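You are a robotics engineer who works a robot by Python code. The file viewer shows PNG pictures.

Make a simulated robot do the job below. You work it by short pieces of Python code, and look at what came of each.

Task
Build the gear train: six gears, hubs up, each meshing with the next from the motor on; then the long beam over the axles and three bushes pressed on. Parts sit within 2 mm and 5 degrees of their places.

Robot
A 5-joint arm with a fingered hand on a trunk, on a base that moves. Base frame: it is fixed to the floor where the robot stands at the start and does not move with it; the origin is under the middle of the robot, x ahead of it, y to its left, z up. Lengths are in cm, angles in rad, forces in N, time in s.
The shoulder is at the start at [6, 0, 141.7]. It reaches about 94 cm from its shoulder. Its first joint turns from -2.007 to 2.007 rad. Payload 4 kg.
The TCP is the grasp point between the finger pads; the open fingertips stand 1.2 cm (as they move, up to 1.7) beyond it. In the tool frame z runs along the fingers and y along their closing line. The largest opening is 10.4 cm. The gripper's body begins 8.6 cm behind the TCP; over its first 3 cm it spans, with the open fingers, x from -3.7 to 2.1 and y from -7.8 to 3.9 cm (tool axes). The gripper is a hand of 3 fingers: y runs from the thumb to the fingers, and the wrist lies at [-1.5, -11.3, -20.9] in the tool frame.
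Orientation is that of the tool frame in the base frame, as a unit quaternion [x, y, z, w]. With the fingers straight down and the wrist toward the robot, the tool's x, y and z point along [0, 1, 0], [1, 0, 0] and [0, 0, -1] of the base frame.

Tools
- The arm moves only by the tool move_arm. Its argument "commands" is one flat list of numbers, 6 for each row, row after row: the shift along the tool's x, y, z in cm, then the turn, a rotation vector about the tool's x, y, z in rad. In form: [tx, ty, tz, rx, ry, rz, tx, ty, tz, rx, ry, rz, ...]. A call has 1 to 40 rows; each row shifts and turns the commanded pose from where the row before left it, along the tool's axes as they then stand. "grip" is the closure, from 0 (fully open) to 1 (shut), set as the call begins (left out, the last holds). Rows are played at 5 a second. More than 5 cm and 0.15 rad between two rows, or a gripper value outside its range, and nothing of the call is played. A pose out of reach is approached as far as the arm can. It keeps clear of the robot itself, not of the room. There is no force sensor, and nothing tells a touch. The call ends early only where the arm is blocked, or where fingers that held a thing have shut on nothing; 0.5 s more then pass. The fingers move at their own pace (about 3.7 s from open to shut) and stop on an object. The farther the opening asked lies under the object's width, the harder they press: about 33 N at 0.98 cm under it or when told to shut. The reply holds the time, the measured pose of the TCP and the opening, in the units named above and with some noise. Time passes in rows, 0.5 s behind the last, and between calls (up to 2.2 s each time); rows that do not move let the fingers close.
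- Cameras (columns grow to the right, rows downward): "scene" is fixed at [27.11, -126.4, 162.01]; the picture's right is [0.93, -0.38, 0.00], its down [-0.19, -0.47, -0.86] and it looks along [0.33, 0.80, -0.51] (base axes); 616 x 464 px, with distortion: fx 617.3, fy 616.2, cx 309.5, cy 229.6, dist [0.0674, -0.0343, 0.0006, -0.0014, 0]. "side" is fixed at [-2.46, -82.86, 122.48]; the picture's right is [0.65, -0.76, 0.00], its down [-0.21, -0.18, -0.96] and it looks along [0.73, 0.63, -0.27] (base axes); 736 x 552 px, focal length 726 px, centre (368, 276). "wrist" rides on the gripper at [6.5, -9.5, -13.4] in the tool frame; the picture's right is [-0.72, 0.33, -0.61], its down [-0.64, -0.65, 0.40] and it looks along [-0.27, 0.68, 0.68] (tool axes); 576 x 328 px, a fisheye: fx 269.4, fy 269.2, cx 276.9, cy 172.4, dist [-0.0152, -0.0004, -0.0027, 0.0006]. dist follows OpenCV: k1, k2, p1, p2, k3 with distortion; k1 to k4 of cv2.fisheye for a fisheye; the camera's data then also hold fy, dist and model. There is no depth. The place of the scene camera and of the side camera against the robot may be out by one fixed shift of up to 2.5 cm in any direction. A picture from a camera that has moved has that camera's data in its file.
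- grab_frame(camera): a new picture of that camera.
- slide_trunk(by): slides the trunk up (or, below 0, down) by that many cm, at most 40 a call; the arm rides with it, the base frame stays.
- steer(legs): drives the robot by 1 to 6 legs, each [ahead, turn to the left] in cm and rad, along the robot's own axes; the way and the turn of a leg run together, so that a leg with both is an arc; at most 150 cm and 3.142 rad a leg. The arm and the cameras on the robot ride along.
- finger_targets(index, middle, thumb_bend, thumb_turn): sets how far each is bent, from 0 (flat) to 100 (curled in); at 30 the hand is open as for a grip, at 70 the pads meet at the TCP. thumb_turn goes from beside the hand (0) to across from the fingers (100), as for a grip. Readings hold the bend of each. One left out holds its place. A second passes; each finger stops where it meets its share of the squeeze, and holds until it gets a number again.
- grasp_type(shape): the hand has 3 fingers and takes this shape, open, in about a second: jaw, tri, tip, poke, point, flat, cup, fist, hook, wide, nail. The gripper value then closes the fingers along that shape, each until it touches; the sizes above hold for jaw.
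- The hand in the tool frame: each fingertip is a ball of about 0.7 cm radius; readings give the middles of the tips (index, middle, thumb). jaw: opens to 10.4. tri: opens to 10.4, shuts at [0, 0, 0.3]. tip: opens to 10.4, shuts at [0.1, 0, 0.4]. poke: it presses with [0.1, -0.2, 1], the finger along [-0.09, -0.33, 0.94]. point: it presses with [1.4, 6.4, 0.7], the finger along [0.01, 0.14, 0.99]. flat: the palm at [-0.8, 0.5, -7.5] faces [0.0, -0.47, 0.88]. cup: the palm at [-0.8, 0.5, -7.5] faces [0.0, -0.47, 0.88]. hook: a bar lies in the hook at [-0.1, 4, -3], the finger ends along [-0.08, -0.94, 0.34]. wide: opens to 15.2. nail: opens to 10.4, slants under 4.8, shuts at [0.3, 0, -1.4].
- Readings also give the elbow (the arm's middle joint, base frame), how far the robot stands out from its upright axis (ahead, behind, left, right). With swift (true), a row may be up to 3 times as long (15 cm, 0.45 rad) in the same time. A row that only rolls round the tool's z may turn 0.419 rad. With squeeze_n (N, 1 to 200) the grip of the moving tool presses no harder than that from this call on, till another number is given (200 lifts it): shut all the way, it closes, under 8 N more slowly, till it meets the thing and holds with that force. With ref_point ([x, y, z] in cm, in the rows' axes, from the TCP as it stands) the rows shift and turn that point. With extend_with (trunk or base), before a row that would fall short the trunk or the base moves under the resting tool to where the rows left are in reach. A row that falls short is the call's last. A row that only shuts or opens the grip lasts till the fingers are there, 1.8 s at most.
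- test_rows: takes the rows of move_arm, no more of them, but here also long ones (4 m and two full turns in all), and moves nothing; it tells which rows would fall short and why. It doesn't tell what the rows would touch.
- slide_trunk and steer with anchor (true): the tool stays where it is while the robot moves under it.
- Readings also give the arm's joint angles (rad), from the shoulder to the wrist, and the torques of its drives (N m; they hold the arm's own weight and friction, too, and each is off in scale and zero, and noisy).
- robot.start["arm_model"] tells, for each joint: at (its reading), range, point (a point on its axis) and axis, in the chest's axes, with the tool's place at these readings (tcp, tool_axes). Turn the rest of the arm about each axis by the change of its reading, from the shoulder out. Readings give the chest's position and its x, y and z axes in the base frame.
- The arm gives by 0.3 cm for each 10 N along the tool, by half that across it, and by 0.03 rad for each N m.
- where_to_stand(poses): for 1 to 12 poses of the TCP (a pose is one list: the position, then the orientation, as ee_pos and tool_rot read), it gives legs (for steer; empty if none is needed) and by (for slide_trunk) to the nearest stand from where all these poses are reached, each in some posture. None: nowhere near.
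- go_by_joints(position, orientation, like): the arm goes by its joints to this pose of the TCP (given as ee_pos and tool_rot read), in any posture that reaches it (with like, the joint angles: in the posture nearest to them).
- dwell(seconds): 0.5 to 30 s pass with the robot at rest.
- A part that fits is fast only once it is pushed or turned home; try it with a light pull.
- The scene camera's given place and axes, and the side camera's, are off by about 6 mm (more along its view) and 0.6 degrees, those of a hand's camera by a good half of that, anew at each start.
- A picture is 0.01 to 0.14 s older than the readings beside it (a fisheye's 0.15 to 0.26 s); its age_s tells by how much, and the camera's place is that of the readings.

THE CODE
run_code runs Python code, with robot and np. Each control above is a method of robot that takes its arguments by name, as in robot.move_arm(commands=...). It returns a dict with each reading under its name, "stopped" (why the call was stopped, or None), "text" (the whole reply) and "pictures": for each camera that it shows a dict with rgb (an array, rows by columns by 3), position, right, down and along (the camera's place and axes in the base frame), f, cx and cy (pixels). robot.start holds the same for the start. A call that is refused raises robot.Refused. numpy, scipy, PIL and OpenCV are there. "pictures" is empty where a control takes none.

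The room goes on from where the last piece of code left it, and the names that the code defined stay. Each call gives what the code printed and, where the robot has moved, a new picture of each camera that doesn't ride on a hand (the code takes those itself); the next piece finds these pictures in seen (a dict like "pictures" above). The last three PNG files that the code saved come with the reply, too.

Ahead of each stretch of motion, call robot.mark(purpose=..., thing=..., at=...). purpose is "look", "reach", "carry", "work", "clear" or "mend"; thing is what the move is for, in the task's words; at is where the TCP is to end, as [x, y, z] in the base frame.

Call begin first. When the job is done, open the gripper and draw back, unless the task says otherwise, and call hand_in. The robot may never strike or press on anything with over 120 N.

Request:
begin()

```text
The code runs in /workdir/runs/start0.
t: 0.0
ee_pos: [30.92, -13.74, 95.65]
tool_rot: [0.857, 0.454, 0.136, 0.202]
finger_gap: 10.37
shape: jaw
bend: [30.0, 30.0, 30.0, 97.0]
fingertips: [[0.6, 5.85, 0.25], [-1.11, 5.85, 0.34], [-0.09, -5.9, 0.18]]
joint angles: [0.562, 1.682, 0.0, 2.33, 0.0, -2.011, 0.054]
joint torques: [-0.28, -17.72, 2.43, 3.97, -0.01, -0.87, -0.11]
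elbow: [34.22, -17.55, 134.36]
trunk travel left (down, up): [-93.0, 6.0]
robot x, y, heading: [-0.07, -0.03, 0.005]
stands out: [42.6, 28.6, 32.6, 32.6]
chest position: [-0.04, 0.04, 141.84]
chest axes: [[1.0, 0.0, 0.0], [0.0, 1.0, 0.0], [0.0, 0.0, 1.0]]
at 0 s; pictures: scene, side
```

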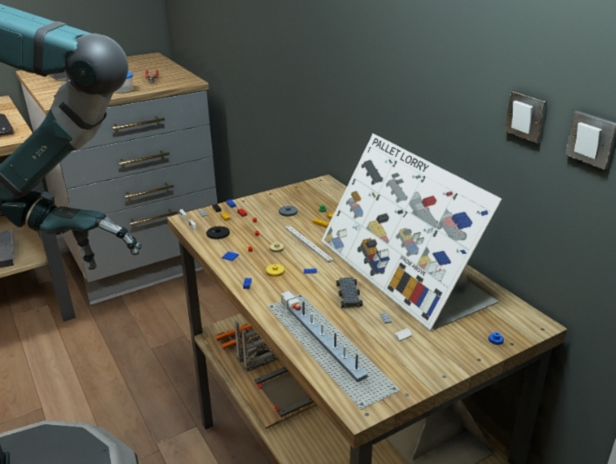

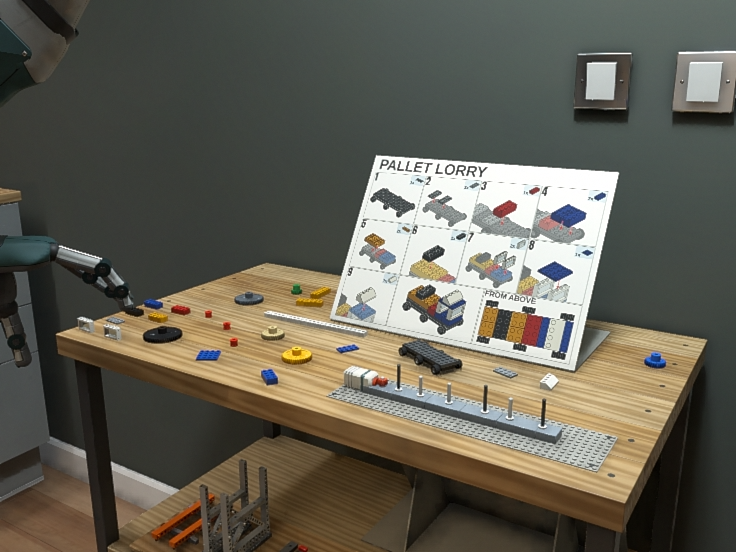

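```python
import cv2, json
from PIL import Image
s=robot.start
for k,v in s.items():
    if k!='pictures': print(k, v)
for k,p in s['pictures'].items():
    print(k,{a:(b if a!='rgb' else b.shape) for a,b in p.items()})
w=robot.grab_frame(camera='wrist')
print(w.keys())
p=w['pictures']['wrist']
print({a:(b if a!='rgb' else b.shape) for a,b in p.items()})
Image.fromarray(p['rgb']).save('w.png')
def crop(p,x0,y0,x1,y1,z,name):
    im=p['rgb'] if isinstance(p,dict) else p
    c=cv2.resize(im[y0:y1,x0:x1],None,fx=z,fy=z,interpolation=cv2.INTER_CUBIC)
    Image.fromarray(c).save(name)
crop(s['pictures']['side'],50,250,400,420,4,'a.png')
crop(s['pictures']['side'],320,320,700,490,4,'b.png')
```

```text
stopped None
text t: 0.0
ee_pos: [30.92, -13.74, 95.65]
tool_rot: [0.857, 0.454, 0.136, 0.202]
finger_gap: 10.37
shape: jaw
bend: [30.0, 30.0, 30.0, 97.0]
fingertips: [[0.6, 5.85, 0.25], [-1.11, 5.85, 0.34], [-0.09, -5.9, 0.18]]
joint angles: [0.562, 1.682, 0.0, 2.33, 0.0, -2.011, 0.054]
joint torques: [-0.28, -17.72, 2.43, 3.97, -0.01, -0.87, -0.11]
elbow: [34.22, -17.55, 134.36]
trunk travel left (down, up): [-93.0, 6.0]
robot x, y, heading: [-0.07, -0.03, 0.005]
stands out: [42.6, 28.6, 32.6, 32.6]
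chest position: [-0.04, 0.04, 141.84]
chest axes: [[1.0, 0.0, 0.0], [0.0, 1.0, 0.0], [0.0, 0.0, 1.0]]
t 0.0
ee_pos [30.92, -13.74, 95.65]
tool_rot [0.857, 0.454, 0.136, 0.202]
finger_gap 10.37
shape jaw
bend [30.0, 30.0, 30.0, 97.0]
fingertips [[0.6, 5.85, 0.25], [-1.11, 5.85, 0.34], [-0.09, -5.9, 0.18]]
joint angles [0.562, 1.682, 0.0, 2.33, 0.0, -2.011, 0.054]
joint torques [-0.28, -17.72, 2.43, 3.97, -0.01, -0.87, -0.11]
elbow [34.22, -17.55, 134.36]
trunk travel left (down, up) [-93.0, 6.0]
robot x, y, heading [-0.07, -0.03, 0.005]
stands out [42.6, 28.6, 32.6, 32.6]
chest position [-0.04, 0.04, 141.84]
chest axes [[1.0, 0.0, 0.0], [0.0, 1.0, 0.0], [0.0, 0.0, 1.0]]
arm_model {'at': [0.56217, 1.6825, 0.0, 2.33089, 0.0, -2.0101, 0.05463], 'range': [[-1.95477, 1.95477], [-0.31416, 2.70526], [0.0, 0.0], [0.03491, 2.56563], [0.0, 0.0], [-2.00713, 2.00713], [-3.00197, 3.00197]], 'point': [[6.0, 0.0, -9.99], [6.0, 0.0, 0.01], [14.56, -5.39, -1.13], [34.18, -17.75, -7.49], [28.87, -14.41, -17.65], [13.25, -4.57, -33.17], [18.63, -7.96, -36.1]], 'axis': [[0.0, 0.0, -1.0], [0.533, 0.8461, 0.0], [0.0, 0.0, 0.0], [0.533, 0.8461, 0.0], [0.0, 0.0, 0.0], [0.533, 0.8461, 0.0], [0.7682, -0.4839, -0.4192]], 'slides': [False, False, False, False, False, False, False], 'tcp': [31.02, -13.75, -46.16], 'tool_axes': [[0.5515, 0.8327, 0.0496], [0.7219, -0.5063, 0.4718], [0.4179, -0.2244, -0.8803]]}
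scene {'position': array([  27.11, -126.4 ,  162.01]), 'right': array([ 0.9253, -0.3792,  0.    ]), 'down': array([-0.1923, -0.4693, -0.8618]), 'along': array([ 0.3268,  0.7975, -0.5072]), 'f': 617.3, 'cx': 309.5, 'cy': 229.6, 'fy': 616.2, 'dist': array([ 0.0674, -0.0343,  0.0006, -0.0014,  0.    ]), 'model': 'radial', 'age_s': 0.024, 'rgb': (464, 616, 3)}
wrist {'position': array([ 22.21,  -0.39, 103.16]), 'right': array([-0.417 , -0.6257,  0.6593]), 'down': array([-0.6557, -0.2953, -0.6949]), 'along': array([ 0.6294, -0.722 , -0.287 ]), 'f': 269.4, 'cx': 276.9, 'cy': 172.4, 'fy': 269.2, 'dist': array([-0.0152, -0.0004, -0.0027,  0.0006]), 'model': 'fisheye', 'age_s': 0.25, 'rgb': (328, 576, 3)}
side {'position': array([ -2.46, -82.86, 122.48]), 'right': array([ 0.6521, -0.7581,  0.    ]), 'down': array([-0.2075, -0.1785, -0.9618]), 'along': array([ 0.7292,  0.6272, -0.2737]), 'f': 726.1, 'cx': 368.0, 'cy': 276.0, 'age_s': 0.023, 'rgb': (552, 736, 3)}
dict_keys(['stopped', 'text', 'taken', 'pictures'])
{'position': array([ 22.21,  -0.39, 103.16]), 'right': array([-0.417 , -0.6257,  0.6593]), 'down': array([-0.6557, -0.2953, -0.6949]), 'along': array([ 0.6294, -0.722 , -0.287 ]), 'f': 269.4, 'cx': 276.9, 'cy': 172.4, 'fy': 269.2, 'dist': array([-0.0152, -0.0004, -0.0027,  0.0006]), 'model': 'fisheye', 'age_s': 0.25, 'rgb': (328, 576, 3)}
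at 0 s; pictures: w.png, a.png, b.png
```

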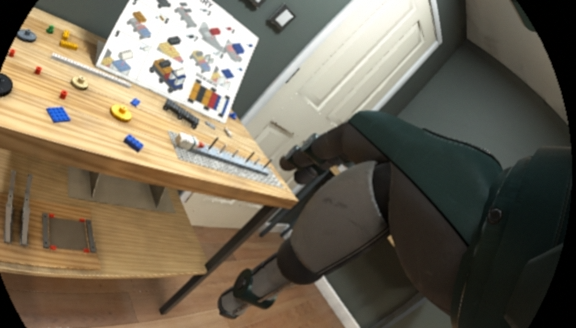

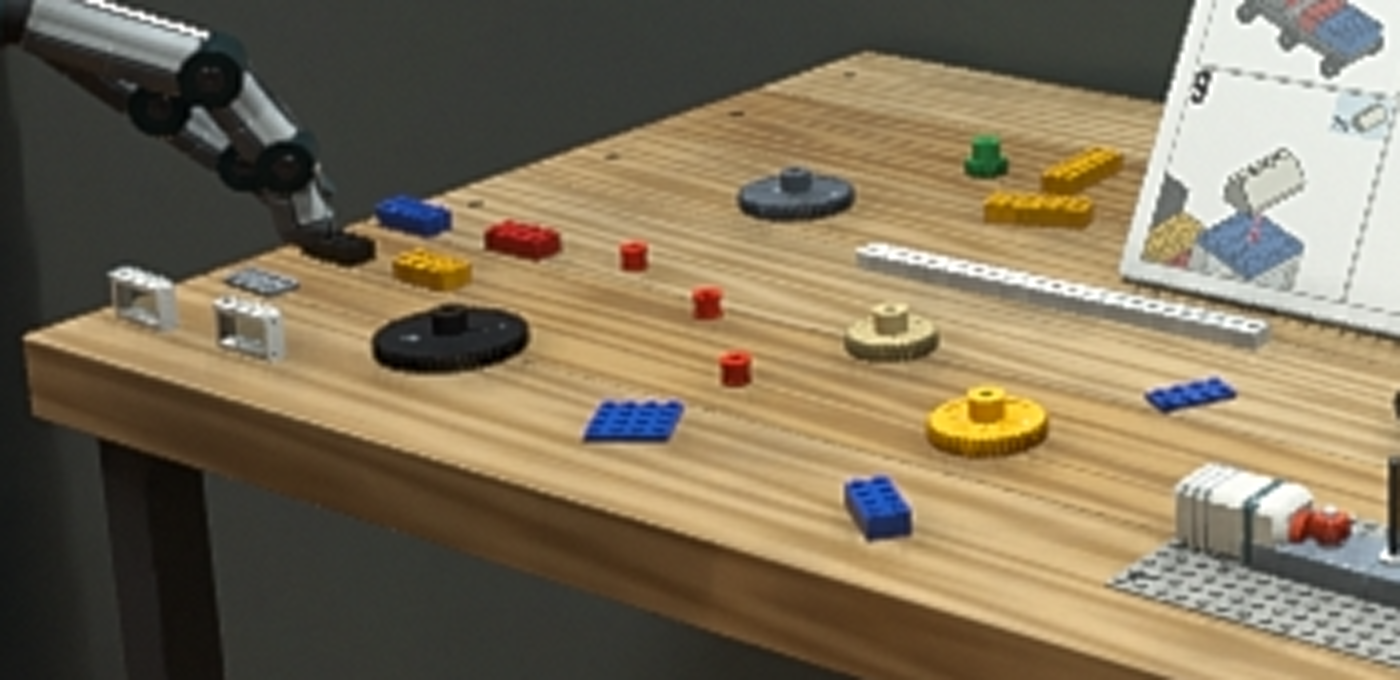

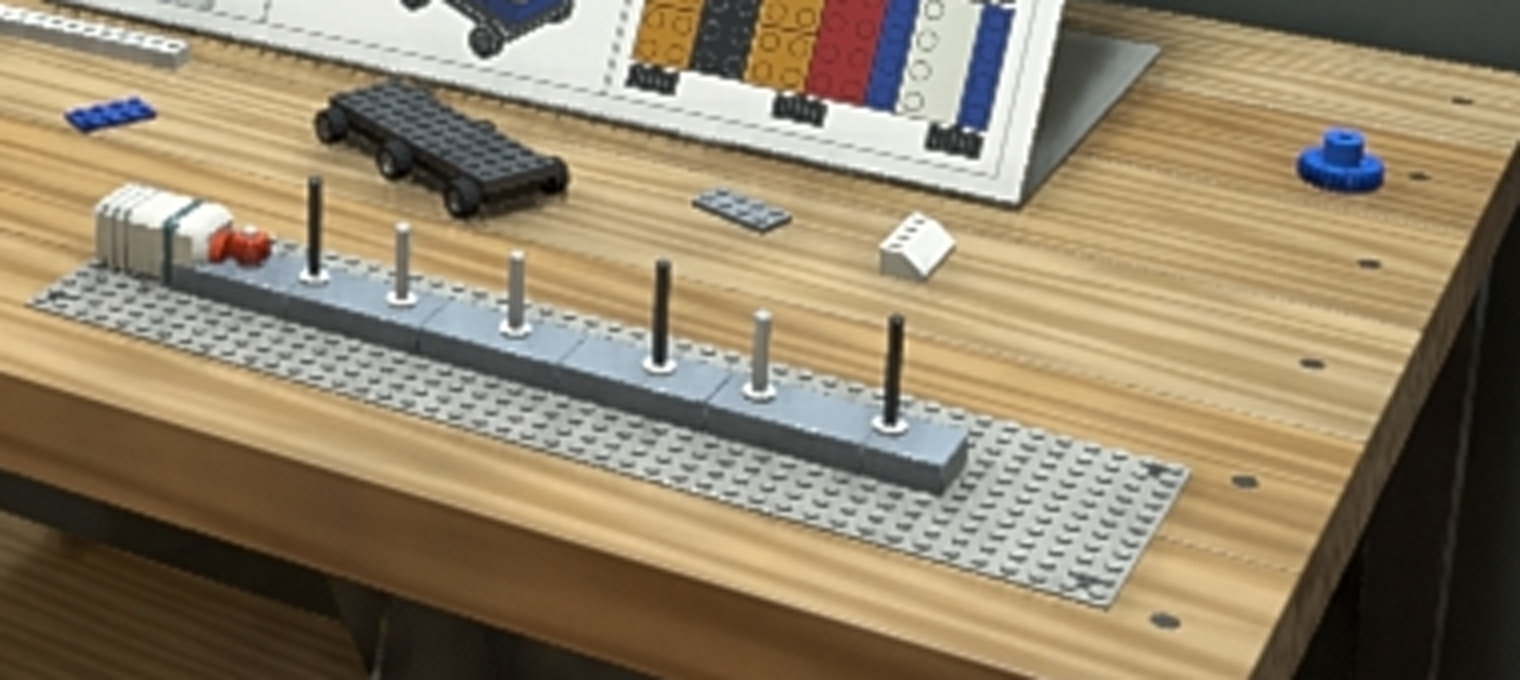

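```python
import time
from scipy.spatial.transform import Rotation as Rot
def grab(cam,n=8):
    ims=[];ps=[]
    for i in range(n):
        p=robot.grab_frame(camera=cam)['pictures'][cam]
        ims.append(p['rgb'].astype(np.float32)); ps.append(p)
    q=dict(ps[-1]); q['f32']=np.mean(ims,0); q['rgb']=np.clip(q['f32']+0.5,0,255).astype(np.uint8)
    for k in ['position','right','down','along']:
        q[k]=np.mean([p[k] for p in ps],0)
    q['std']=np.std(ims,0).mean(); q['posstd']=np.std([p['position'] for p in ps],0)
    return q
t0=time.time()
S0=grab('scene',12); D0=grab('side',12); W0=grab('wrist',12)
print(time.time()-t0, S0['std'],D0['std'],W0['std'],W0['posstd'])
print(robot.grab_frame(camera='wrist')['text'])
crop(S0,160,180,360,310,7,'a.png')
crop(S0,260,270,420,420,7,'b.png')
crop(W0,0,10,300,210,5,'w.png')
```

```text
14.977170944213867 0.71614593 0.71532565 3.5424232 [3.55271368e-15 5.55111512e-17 1.42108547e-14]
taken
at 0 s; pictures: a.png, b.png, w.png
```

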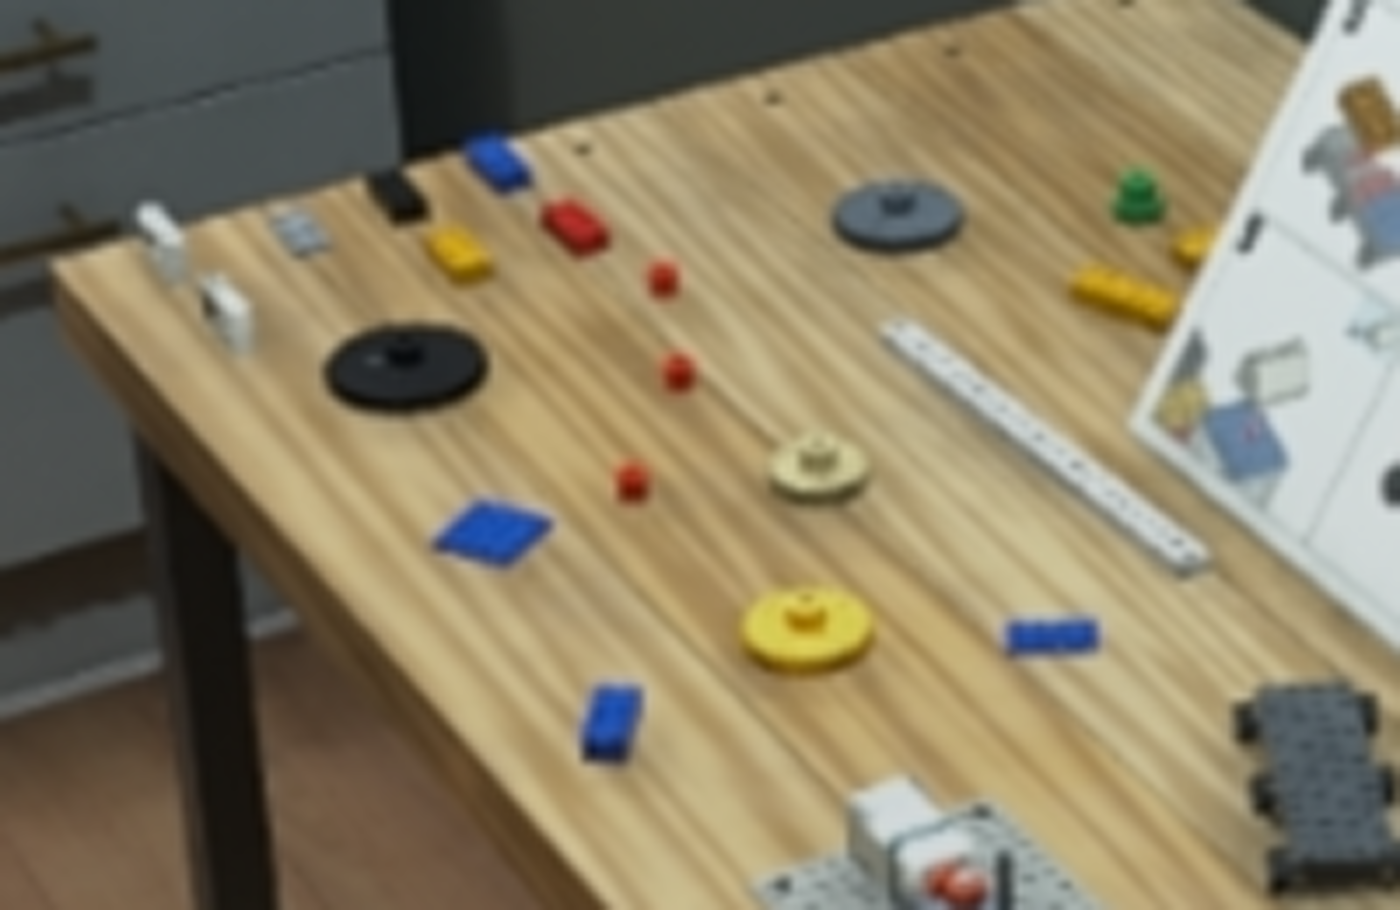

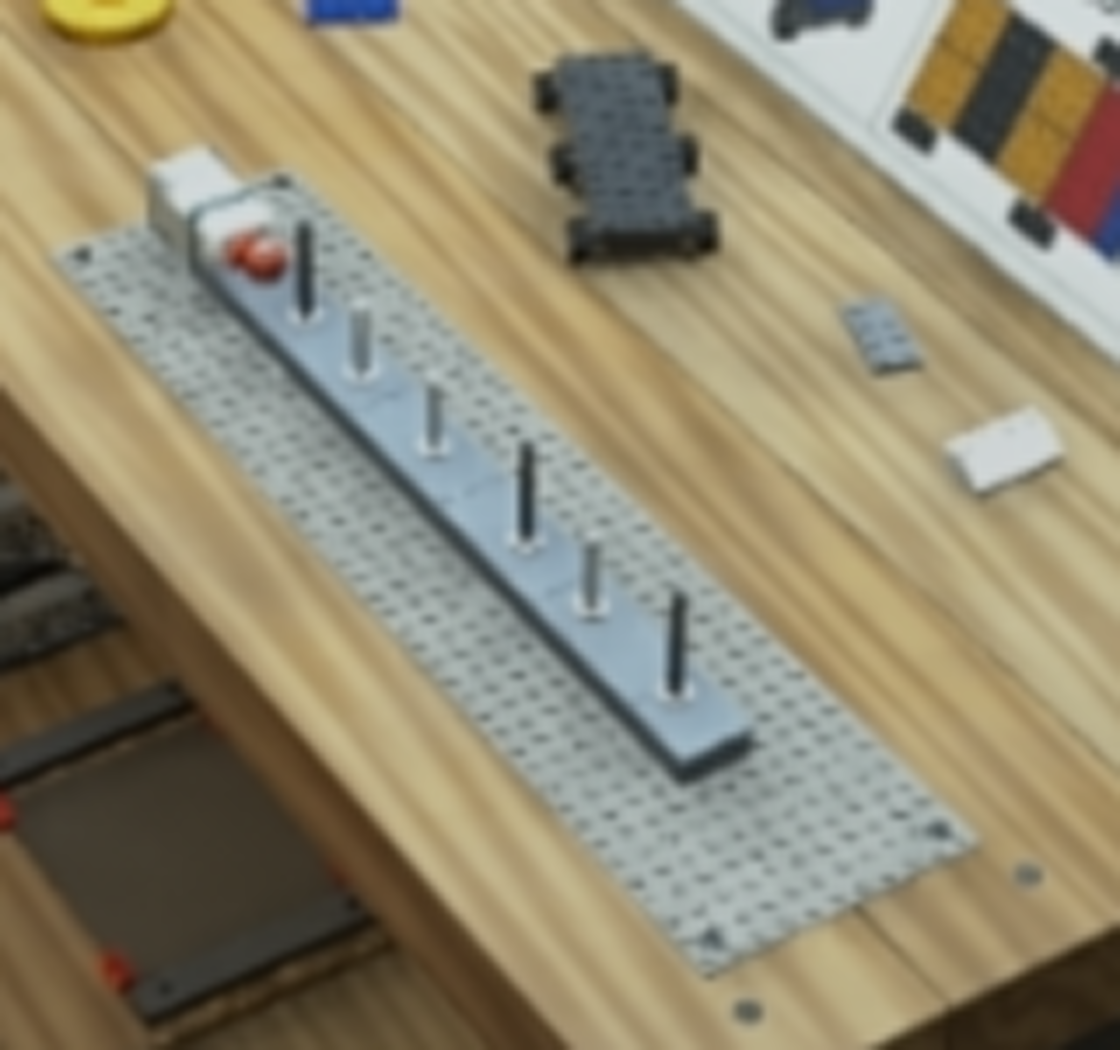

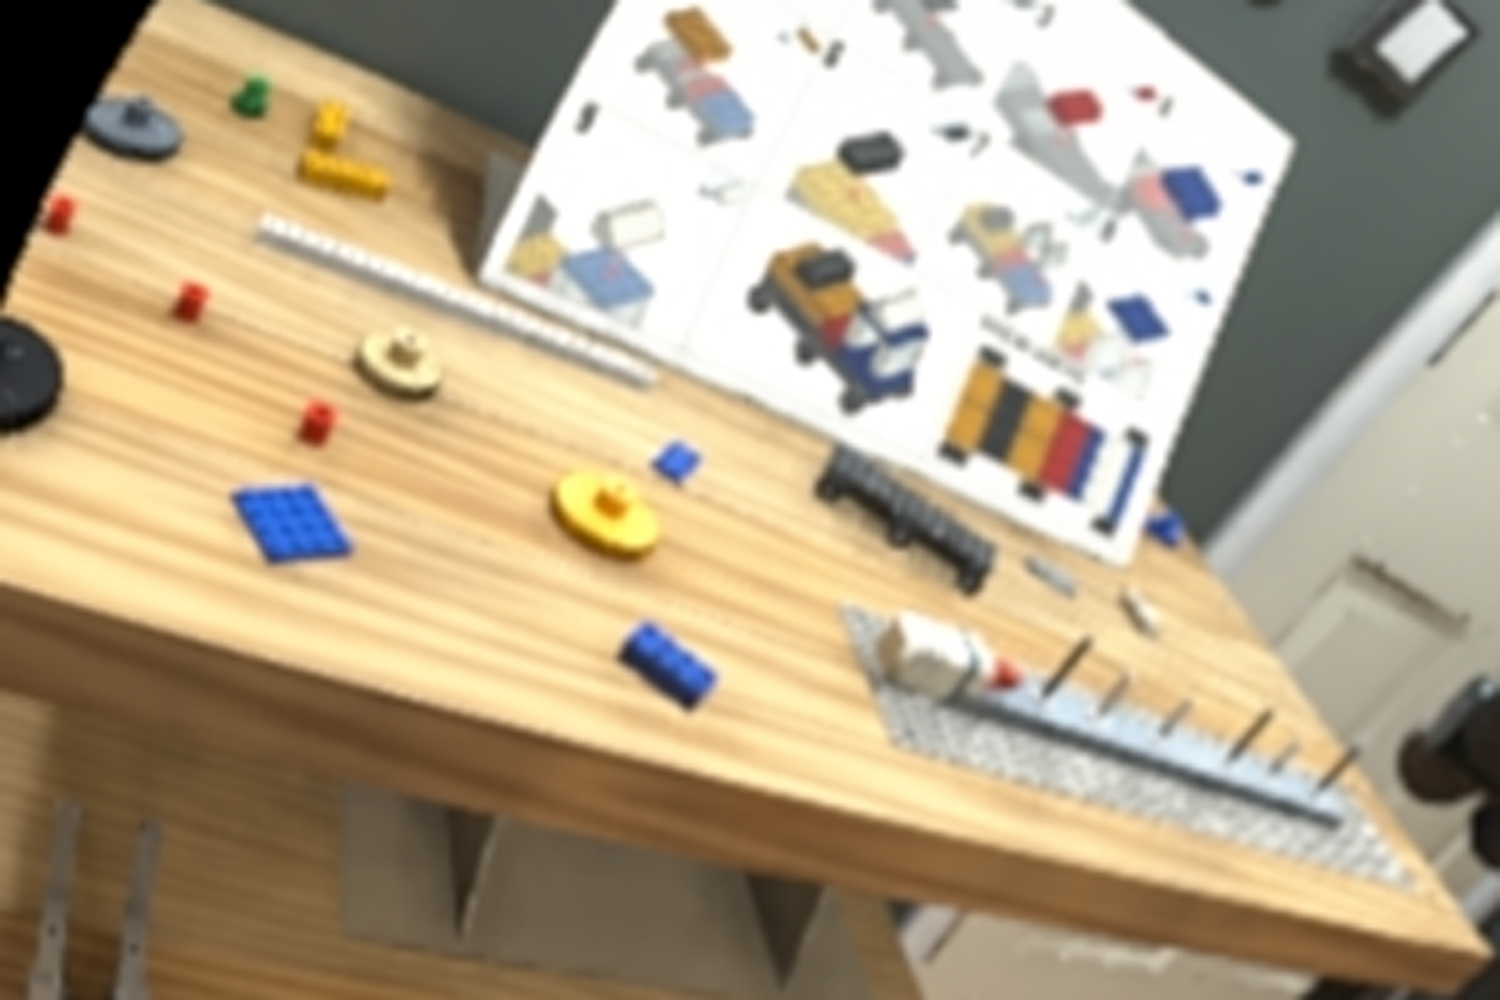

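```python
def camR(p):
    R=np.array([p['right'],p['down'],p['along']],float)
    U,_,Vt=np.linalg.svd(R); return U@Vt
def proj(p,X):
    X=np.atleast_2d(np.asarray(X,float)); c=(X-p['position'])@camR(p).T
    fx=p['f'];fy=p.get('fy',fx); m=p.get('model')
    if m=='fisheye':
        r=np.hypot(c[:,0],c[:,1]); th=np.arctan2(r,c[:,2]); k=p['dist']
        td=th*(1+k[0]*th**2+k[1]*th**4+k[2]*th**6+k[3]*th**8)
        x=c[:,0]/np.maximum(r,1e-9)*td; y=c[:,1]/np.maximum(r,1e-9)*td
    else:
        x=c[:,0]/c[:,2]; y=c[:,1]/c[:,2]
        if m=='radial':
            k1,k2,p1,p2,k3=p['dist']; r2=x*x+y*y; g=1+k1*r2+k2*r2**2+k3*r2**3
            x,y=x*g+2*p1*x*y+p2*(r2+2*x*x), y*g+p1*(r2+2*y*y)+2*p2*x*y
    return np.stack([fx*x+p['cx'],fy*y+p['cy']],1)
def ray(p,uv):
    uv=np.atleast_2d(np.asarray(uv,float)); fx=p['f'];fy=p.get('fy',fx); m=p.get('model')
    x=(uv[:,0]-p['cx'])/fx; y=(uv[:,1]-p['cy'])/fy
    if m=='fisheye':
        td=np.hypot(x,y); th=td.copy(); k=p['dist']
        for i in range(12): th=td/(1+k[0]*th**2+k[1]*th**4+k[2]*th**6+k[3]*th**8)
        s=np.sin(th)/np.maximum(td,1e-9); c=np.stack([x*s,y*s,np.cos(th)],1)
    else:
        if m=='radial':
            k1,k2,p1,p2,k3=p['dist']; x0,y0=x.copy(),y.copy()
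            for i in range(12):
                r2=x*x+y*y; g=1+k1*r2+k2*r2**2+k3*r2**3
                x,y=(x0-2*p1*x*y-p2*(r2+2*x*x))/g,(y0-p1*(r2+2*y*y)-2*p2*x*y)/g
        c=np.stack([x,y,np.ones_like(x)],1); c/=np.linalg.norm(c,axis=1)[:,None]
    return c@camR(p)
def onz(p,uv,z):
    d=ray(p,uv); t=(z-p['position'][2])/d[:,2]; return p['position']+d*t[:,None]
def tri(obs):
    A=np.zeros((3,3));b=np.zeros(3)
    for p,uv in obs:
        d=ray(p,uv)[0]; M=np.eye(3)-np.outer(d,d); A+=M; b+=M@p['position']
    X=np.linalg.solve(A,b)
    return X,[np.round(proj(p,X)[0]-uv,1) for p,uv in obs]
def px(X,Y,x0,y0,z): return np.array([x0+(X+.5)/z-.5,y0+(Y+.5)/z-.5])
crop(D0,320,345,480,435,9,'a.png')
crop(D0,470,375,630,480,9,'b.png')
crop(D0,130,275,380,395,6,'c.png')
```

```text
at 0 s; pictures: a.png, b.png, c.png
```

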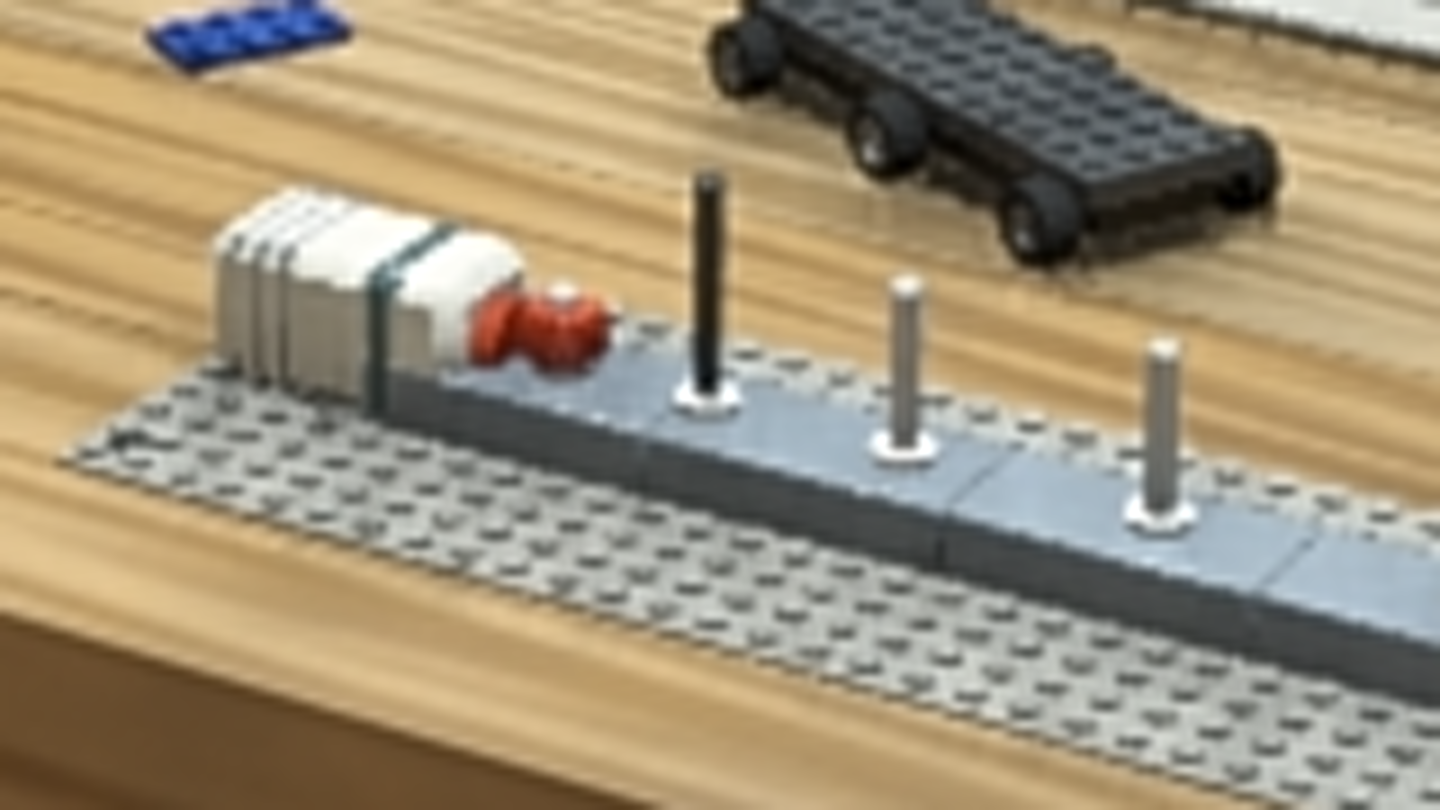

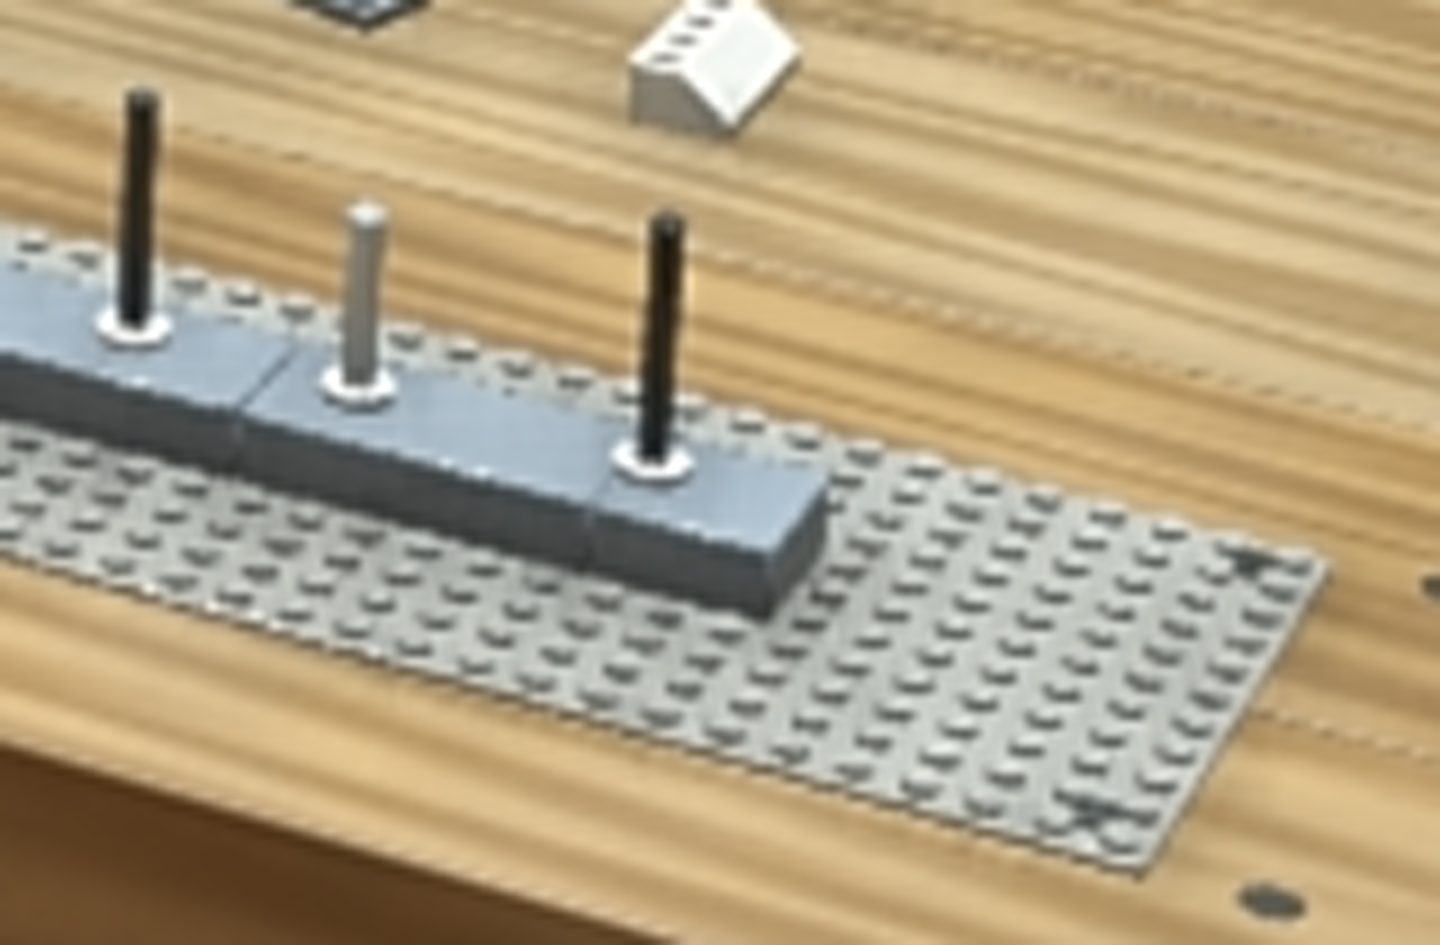

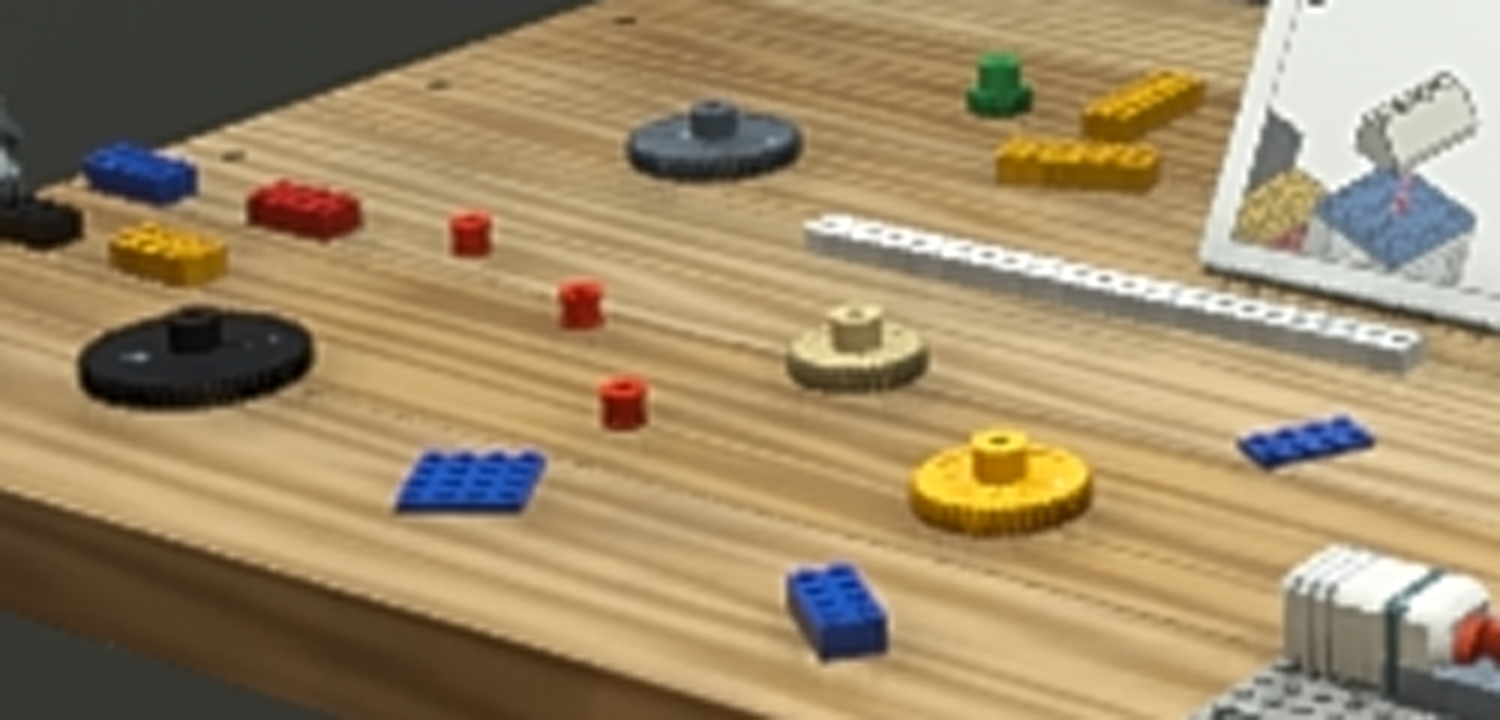

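```python
Da=lambda X,Y:px(X,Y,320,345,9); Db=lambda X,Y:px(X,Y,470,375,9); Dc=lambda X,Y:px(X,Y,130,275,6)
Sa=lambda X,Y:px(X,Y,160,180,7); Sb=lambda X,Y:px(X,Y,260,270,7); Wa=lambda X,Y:px(X,Y,0,10,5)
D4=lambda X,Y:px(X,Y,320,320,4); D5=lambda X,Y:px(X,Y,50,250,4)
L={
'b1':dict(D=Da(707,395),S=Sb(306,316),W=Wa(1046,694)),
'b2':dict(D=Da(903,446),S=Sb(362,373),W=Wa(1102,714)),
'b3':dict(D=Da(1160,511),S=Sb(433,446),W=Wa(1166,736)),
'b4':dict(D=Db(134,325),S=Sb(525,540),W=Wa(1232,760)),
'b5':dict(D=Db(358,383),S=Sb(590,606),W=Wa(1272,772)),
'b6':dict(D=Db(652,458),S=Sb(675,692),W=Wa(1320,789)),
't1':dict(D=Da(709,179),S=Sb(304,224),W=Wa(1089,640)),
't2':dict(D=Da(907,286),S=Sb(362,303),W=Wa(1130,673)),
't3':dict(D=Da(1164,350),S=Sb(435,377)),
't4':dict(D=Db(143,96),S=Sb(527,444),W=Wa(1272,711)),
't5':dict(D=Db(367,211),S=Sb(592,535)),
't6':dict(D=Db(668,219),S=Sb(680,594),W=Wa(1356,748)),
'pin':dict(D=Da(563,292),S=Sb(263,245)),
'c1':dict(D=Da(55,460),S=Sb(48,253),W=Wa(893,745)),
'c3':dict(D=Db(1143,873),S=Sb(706,976),W=Wa(1425,888)),
'c4':dict(D=Db(1334,561),S=Sb(980,843)),
'yel':dict(D=Dc(1000,440),S=Sa(806,601),W=Wa(620,487)),
'tan':dict(D=Dc(856,314),S=Sa(818,443),W=Wa(408,336)),
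'gry':dict(D=Dc(713,107),S=Sa(898,191),W=Wa(141,102)),
'grn':dict(D=Dc(999,60),S=Sa(1138,177),W=Wa(258,82)),
'blk':dict(D=Dc(194,314),S=Sa(404,340)),
'blu':dict(D=D4(1345,134),S=np.array([496.3,333.6])),
'r1':dict(D=Dc(623,385),S=Sa(631,471),W=Wa(322,408)),
'r2':dict(D=Dc(581,288),S=Sa(678,362),W=Wa(196,289)),
'r3':dict(D=Dc(471,218),S=Sa(663,269),W=Wa(65,202)),
'be1':dict(D=Dc(826,221),S=Sa(897,326),W=Wa(268,218)),
'be2':dict(D=Dc(1412,342),S=Sa(1196,560),W=Wa(655,368)),
'sg1':dict(D=Dc(1203,265),S=Sa(1130,425),W=Wa(480,277)),
'tc1':dict(D=D5(24,338),S=Sa(52,264)),
}
cams={'D':D0,'S':S0,'W':W0}
for k,o in L.items():
    X,e=tri([(cams[c],o[c]) for c in 'DS'])
    print(k,X.round(2),e, (proj(W0,X)[0]-o['W']).round(1) if 'W' in o else '')
from scipy.optimize import least_squares
def adj(p,d):
    q=dict(p); R=camR(p)@Rot.from_rotvec(d[3:6]).as_matrix().T
    q['position']=p['position']+d[:3]; q['right'],q['down'],q['along']=R; return q
keys=list(L)
X0=np.array([tri([(cams[c],L[k][c]) for c in 'DS'])[0] for k in keys])
def mk(v):
    sh=v[18:21]
    return {'D':adj(D0,v[0:6]+np.r_[sh,0,0,0]),'S':adj(S0,v[6:12]+np.r_[sh,0,0,0]),'W':adj(W0,v[12:18])}
def res(v):
    c=mk(v); X=v[21:].reshape(-1,3); r=[]
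    for k,x in zip(keys,X):
        for n,uv in L[k].items(): r+=list((proj(c[n],x)[0]-uv)/0.35)
    pr=np.r_[[.4]*3,[.007]*3,[.4]*3,[.007]*3,[.25]*3,[.005]*3,[1.3]*3]
    return np.r_[r,v[:21]/pr]
o=least_squares(res,np.r_[np.zeros(21),X0.ravel()],loss='soft_l1')
print(o.x[:21].round(3),o.cost)
C=mk(o.x); P=dict(zip(keys,o.x[21:].reshape(-1,3)))
for k in keys: print(k,P[k].round(2),[ (n,(proj(C[n],P[k])[0]-uv).round(1).tolist()) for n,uv in L[k].items()])
ax=[P['pin']]+[(P['b%d'%i]+P['t%d'%i])/2 for i in range(1,7)]
print([round(float(np.linalg.norm((ax[i+1]-ax[i])[:2])),2) for i in range(6)])
```

```text
b1 [ 64.25 -31.37  82.75] [array([5.2, 7.6]), array([-1.9, -5.3])] [11.9  3.5]
b2 [ 64.83 -34.36  82.67] [array([5.2, 7.8]), array([-1.8, -5.4])] [10.3  2.9]
b3 [ 65.47 -38.19  82.68] [array([5.2, 7.8]), array([-1.7, -5.4])] [9.1 2.5]
b4 [ 66.31 -42.76  82.61] [array([5.2, 7.8]), array([-1.6, -5.5])] [8.2 1.9]
b5 [ 66.9  -45.78  82.54] [array([5.3, 8. ]), array([-1.5, -5.7])] [7.5 2.1]
b6 [ 67.62 -49.6   82.49] [array([5.4, 8.1]), array([-1.4, -5.8])] [6.5 1.6]
t1 [ 64.2  -31.37  86.08] [array([5.1, 7.3]), array([-1.9, -5.1])] [13.1  2.6]
t2 [ 64.85 -34.31  85.11] [array([5. , 7.3]), array([-1.8, -5.1])] [11.4  2.8]
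t3 [ 65.54 -38.1   85.03] [array([5.1, 7.5]), array([-1.7, -5.3])] 
t4 [ 66.31 -42.71  85.92] [array([5.1, 7.6]), array([-1.6, -5.4])] [9.  1.8]
t5 [ 66.88 -45.77  85.01] [array([5.3, 7.8]), array([-1.6, -5.6])] 
t6 [ 67.63 -49.57  85.82] [array([5.4, 7.9]), array([-1.5, -5.7])] [7.7 0.7]
pin [ 63.77 -29.11  83.86] [array([5. , 7.3]), array([-1.9, -5.1])] 
c1 [ 58.6  -24.09  81.54] [array([5.2, 7.5]), array([-1.9, -5. ])] [16.5  3.5]
c3 [ 64.74 -57.53  80.97] [array([5.8, 8.8]), array([-1.1, -6.1])] [4.5 1.1]
c4 [ 73.14 -56.34  81.18] [array([5.4, 7.8]), array([-1.3, -5.8])] 
yel [ 64.48 -12.72  83.38] [array([4.9, 6.6]), array([-2.1, -4.6])] [19.2  5.1]
tan [68.1  -3.65 83.45] [array([4.6, 6. ]), array([-2.1, -4.2])] [19.4  5.3]
gry [77.03 12.38 83.66] [array([4.3, 5.3]), array([-2.2, -3.9])] [16.5  3.2]
grn [86.08  9.82 83.63] [array([3.7, 4.8]), array([-1.9, -3.6])] [14.3  2.3]
blk [56.32  7.98 83.94] [array([5.2, 6. ]), array([-2.5, -4.1])] 
blu [ 97.19 -51.77  83.01] [array([4.2, 5.6]), array([-1.5, -4.8])] 
r1 [61.69 -2.2  82.99] [array([4.9, 6.2]), array([-2.3, -4.3])] [22.6  5.9]
r2 [65.44  4.12 83.08] [array([4.6, 5.8]), array([-2.2, -4. ])] [20.7  4.8]
r3 [66.99 10.77 83.16] [array([4.6, 5.6]), array([-2.3, -3.9])] [19.1  4.1]
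be1 [73.88  4.01 82.8 ] [array([4.3, 5.5]), array([-2.1, -4. ])] [17.8  4.5]
be2 [ 78.11 -13.83  82.3 ] [array([4.4, 6.1]), array([-2. , -4.5])] [13.2  4.8]
sg1 [79.54 -4.89 82.12] [array([3.7, 5.1]), array([-1.7, -3.7])] [14.1  4. ]
tc1 [45.94 20.67 82.66] [array([5.7, 5.8]), array([-2.8, -3.7])] 
[-0.051 -0.283 -0.408 -0.001 -0.001  0.003  0.06   0.276  0.27   0.014
 -0.    -0.006 -0.003  0.002  0.024 -0.     0.002 -0.001  0.092 -0.043
 -0.751] 19.816395334205886
b1 [ 65.66 -29.52  81.53] [('D', [0.1, -0.1]), ('S', [-0.1, -0.2]), ('W', [-0.1, 0.3])]
b2 [ 66.1  -32.74  81.57] [('D', [0.2, -0.1]), ('S', [-0.3, -0.2]), ('W', [-0.2, 0.2])]
b3 [ 66.65 -36.73  81.62] [('D', [0.1, -0.1]), ('S', [-0.2, -0.0]), ('W', [-0.1, 0.1])]
b4 [ 67.43 -41.46  81.59] [('D', [0.0, -0.0]), ('S', [-0.0, 0.0]), ('W', [-0.0, -0.0])]
b5 [ 67.97 -44.58  81.57] [('D', [0.0, -0.0]), ('S', [0.1, -0.1]), ('W', [-0.0, 0.3])]
b6 [ 68.58 -48.54  81.59] [('D', [0.0, -0.0]), ('S', [0.0, -0.1]), ('W', [-0.0, 0.1])]
t1 [ 65.7  -29.44  84.81] [('D', [-0.1, 0.2]), ('S', [0.1, 0.0]), ('W', [0.2, -0.8])]
t2 [ 66.23 -32.59  83.92] [('D', [-0.1, 0.0]), ('S', [0.0, 0.1]), ('W', [0.1, -0.2])]
t3 [ 66.82 -36.57  83.93] [('D', [-0.0, -0.0]), ('S', [0.0, 0.1])]
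t4 [ 67.52 -41.35  84.86] [('D', [-0.1, 0.1]), ('S', [0.1, 0.1]), ('W', [0.2, -0.4])]
t5 [ 67.96 -44.56  84.04] [('D', [0.0, 0.0]), ('S', [-0.0, -0.0])]
t6 [ 68.7  -48.44  84.84] [('D', [-0.1, 0.3]), ('S', [0.2, -0.0]), ('W', [0.5, -0.9])]
pin [ 65.27 -27.12  82.57] [('D', [-0.0, -0.0]), ('S', [0.0, 0.1])]
c1 [ 60.11 -21.78  80.07] [('D', [-0.0, 0.1]), ('S', [-0.1, 0.2]), ('W', [0.0, -0.4])]
c3 [ 65.4  -56.73  80.24] [('D', [0.1, -0.2]), ('S', [-0.1, 0.1]), ('W', [-0.2, 0.3])]
c4 [ 73.97 -55.47  80.37] [('D', [0.0, 0.0]), ('S', [-0.0, -0.0])]
yel [66.47 -9.61 81.72] [('D', [0.0, 0.1]), ('S', [-0.0, -0.1]), ('W', [0.0, -0.1])]
tan [70.47  0.12 81.64] [('D', [-0.1, -0.1]), ('S', [0.1, -0.0]), ('W', [-0.0, 0.2])]
gry [80.07 17.34 81.63] [('D', [0.0, 0.2]), ('S', [-0.1, -0.1]), ('W', [0.0, -0.1])]
grn [89.23 14.29 81.7 ] [('D', [-0.1, 0.1]), ('S', [0.1, 0.3]), ('W', [0.1, -0.7])]
blk [58.75 13.23 81.68] [('D', [0.0, 0.0]), ('S', [-0.0, -0.1])]
blu [ 98.5  -50.75  82.08] [('D', [0.0, 0.1]), ('S', [-0.0, -0.1])]
r1 [63.95  1.84 81.05] [('D', [-0.0, -0.1]), ('S', [0.0, -0.0]), ('W', [-0.0, 0.1])]
r2 [67.95  8.6  81.05] [('D', [-0.0, -0.0]), ('S', [0.0, 0.1]), ('W', [0.0, -0.1])]
r3 [69.69 15.76 81.06] [('D', [0.1, -0.1]), ('S', [-0.1, 0.0]), ('W', [-0.0, 0.0])]
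be1 [76.64  8.35 80.85] [('D', [-0.1, -0.1]), ('S', [0.2, -0.1]), ('W', [0.0, 0.2])]
be2 [ 80.24 -11.1   80.85] [('D', [0.2, -0.1]), ('S', [-0.1, -0.3]), ('W', [-0.1, 0.8])]
sg1 [81.96 -1.64 80.48] [('D', [-0.2, -0.5]), ('S', [0.2, 0.6]), ('W', [-0.0, 0.2])]
tc1 [48.4  28.04 79.73] [('D', [0.0, 0.1]), ('S', [-0.1, -0.1])]
[2.4, 3.22, 4.03, 4.81, 3.2, 3.98]
at 0 s; pictures: none, as the robot has not moved
```

```python
for k,w in dict(yel=184/6,tan=143/6,gry=176/6,grn=66/6,blk=235/6,blu=88/4,pin=98/9,r1=48/6).items():
    c=(P[k]-C['D']['position'])@camR(C['D']).T
    print(k, round(w*c[2]/726.1/np.sqrt(1+(c[0]/c[2])**2),2))
def T2(d,s): return tri([(C['D'],np.array(d,float)),(C['S'],np.array(s,float))])
th=np.radians(8.8); U=np.array([np.cos(th),np.sin(th),0]); V=np.array([-np.sin(th),np.cos(th),0])
def uv(X): return np.array([X@U,X@V,X[2]])
for n,d,s_ in [('sgBR',(574.5,371),(430.5,329.5)),('sgTR',(619,172),(501,198)),('sgTL',(376,155),(372.5,133.5)),('sgback',(609.5,331),(498,301)),('tc2',(626,504),(353.5,434)),('tc3',(707,340),(567,328.5)),('tc4',(267,263),(329,175))]:
    X,e=T2(d,s_); P[n]=X; print(n,X.round(1),uv(X).round(1),e)
for k in keys: print(k,uv(P[k]).round(1))
for z in (25,30,35):
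    print(z,onz(C['S'],[(0,431),(42,421),(98,424),(135,452),(138,463)],z)[:,:2].round(1).tolist())
crop(S0,0,0,616,464,2,'a.png')
crop(W0,176,100,420,328,5,'w.png')
crop(D0,0,220,160,380,7,'b.png')
```

```text
yel 4.51
tan 3.78
gry 5.35
grn 2.09
blk 6.02
blu 2.95
pin 1.43
r1 1.22
sgBR [ 88.3 -43.2  80.5] [ 80.6 -56.2  80.5] [array([-0.2, -0.4]), array([0.1, 0.3])]
sgTR [102.7 -41.  106.9] [ 95.2 -56.3 106.9] [array([-0.2, -0.3]), array([0.1, 0.2])]
sgTL [ 96.5   0.5 106.7] [ 95.4 -14.3 106.7] [array([0.2, 0.2]), array([-0.1, -0.2])]
sgback [107.2 -40.3  80.5] [ 99.8 -56.2  80.5] [array([0.1, 0.2]), array([-0.1, -0.2])]
tc2 [ 61.8 -61.3  80.1] [ 51.7 -70.   80.1] [array([-0.7, -1.1]), array([0.1, 0.8])]
tc3 [114.4 -53.2  80.2] [104.9 -70.1  80.2] [array([-0.2, -0.3]), array([0.1, 0.3])]
tc4 [101.   35.9  79.8] [105.3  20.   79.8] [array([0.2, 0.3]), array([-0.1, -0.2])]
b1 [ 60.4 -39.2  81.5]
b2 [ 60.3 -42.5  81.6]
b3 [ 60.3 -46.5  81.6]
b4 [ 60.3 -51.3  81.6]
b5 [ 60.3 -54.5  81.6]
b6 [ 60.3 -58.5  81.6]
t1 [ 60.4 -39.1  84.8]
t2 [ 60.5 -42.3  83.9]
t3 [ 60.4 -46.4  83.9]
t4 [ 60.4 -51.2  84.9]
t5 [ 60.3 -54.4  84. ]
t6 [ 60.5 -58.4  84.8]
pin [ 60.3 -36.8  82.6]
c1 [ 56.1 -30.7  80.1]
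c3 [ 56.  -66.1  80.2]
c4 [ 64.6 -66.1  80.4]
yel [ 64.2 -19.7  81.7]
tan [ 69.7 -10.7  81.6]
gry [81.8  4.9 81.6]
grn [90.4  0.5 81.7]
blk [60.1  4.1 81.7]
blu [ 89.6 -65.2  82.1]
r1 [63.5 -8.  81.1]
r2 [68.5 -1.9 81. ]
r3 [71.3  4.9 81.1]
be1 [77.  -3.5 80.8]
be2 [ 77.6 -23.2  80.9]
sg1 [ 80.7 -14.2  80.5]
tc1 [52.1 20.3 79.7]
25 [[-5.2, 23.4], [5.6, 22.6], [20.0, 15.0], [28.1, 0.8], [28.3, -3.2]]
30 [[-4.1, 18.0], [6.4, 17.2], [20.3, 9.9], [28.1, -3.9], [28.3, -7.7]]
35 [[-2.9, 12.5], [7.1, 11.7], [20.5, 4.7], [28.1, -8.5], [28.2, -12.2]]
at 0 s; pictures: a.png, w.png, b.png
```

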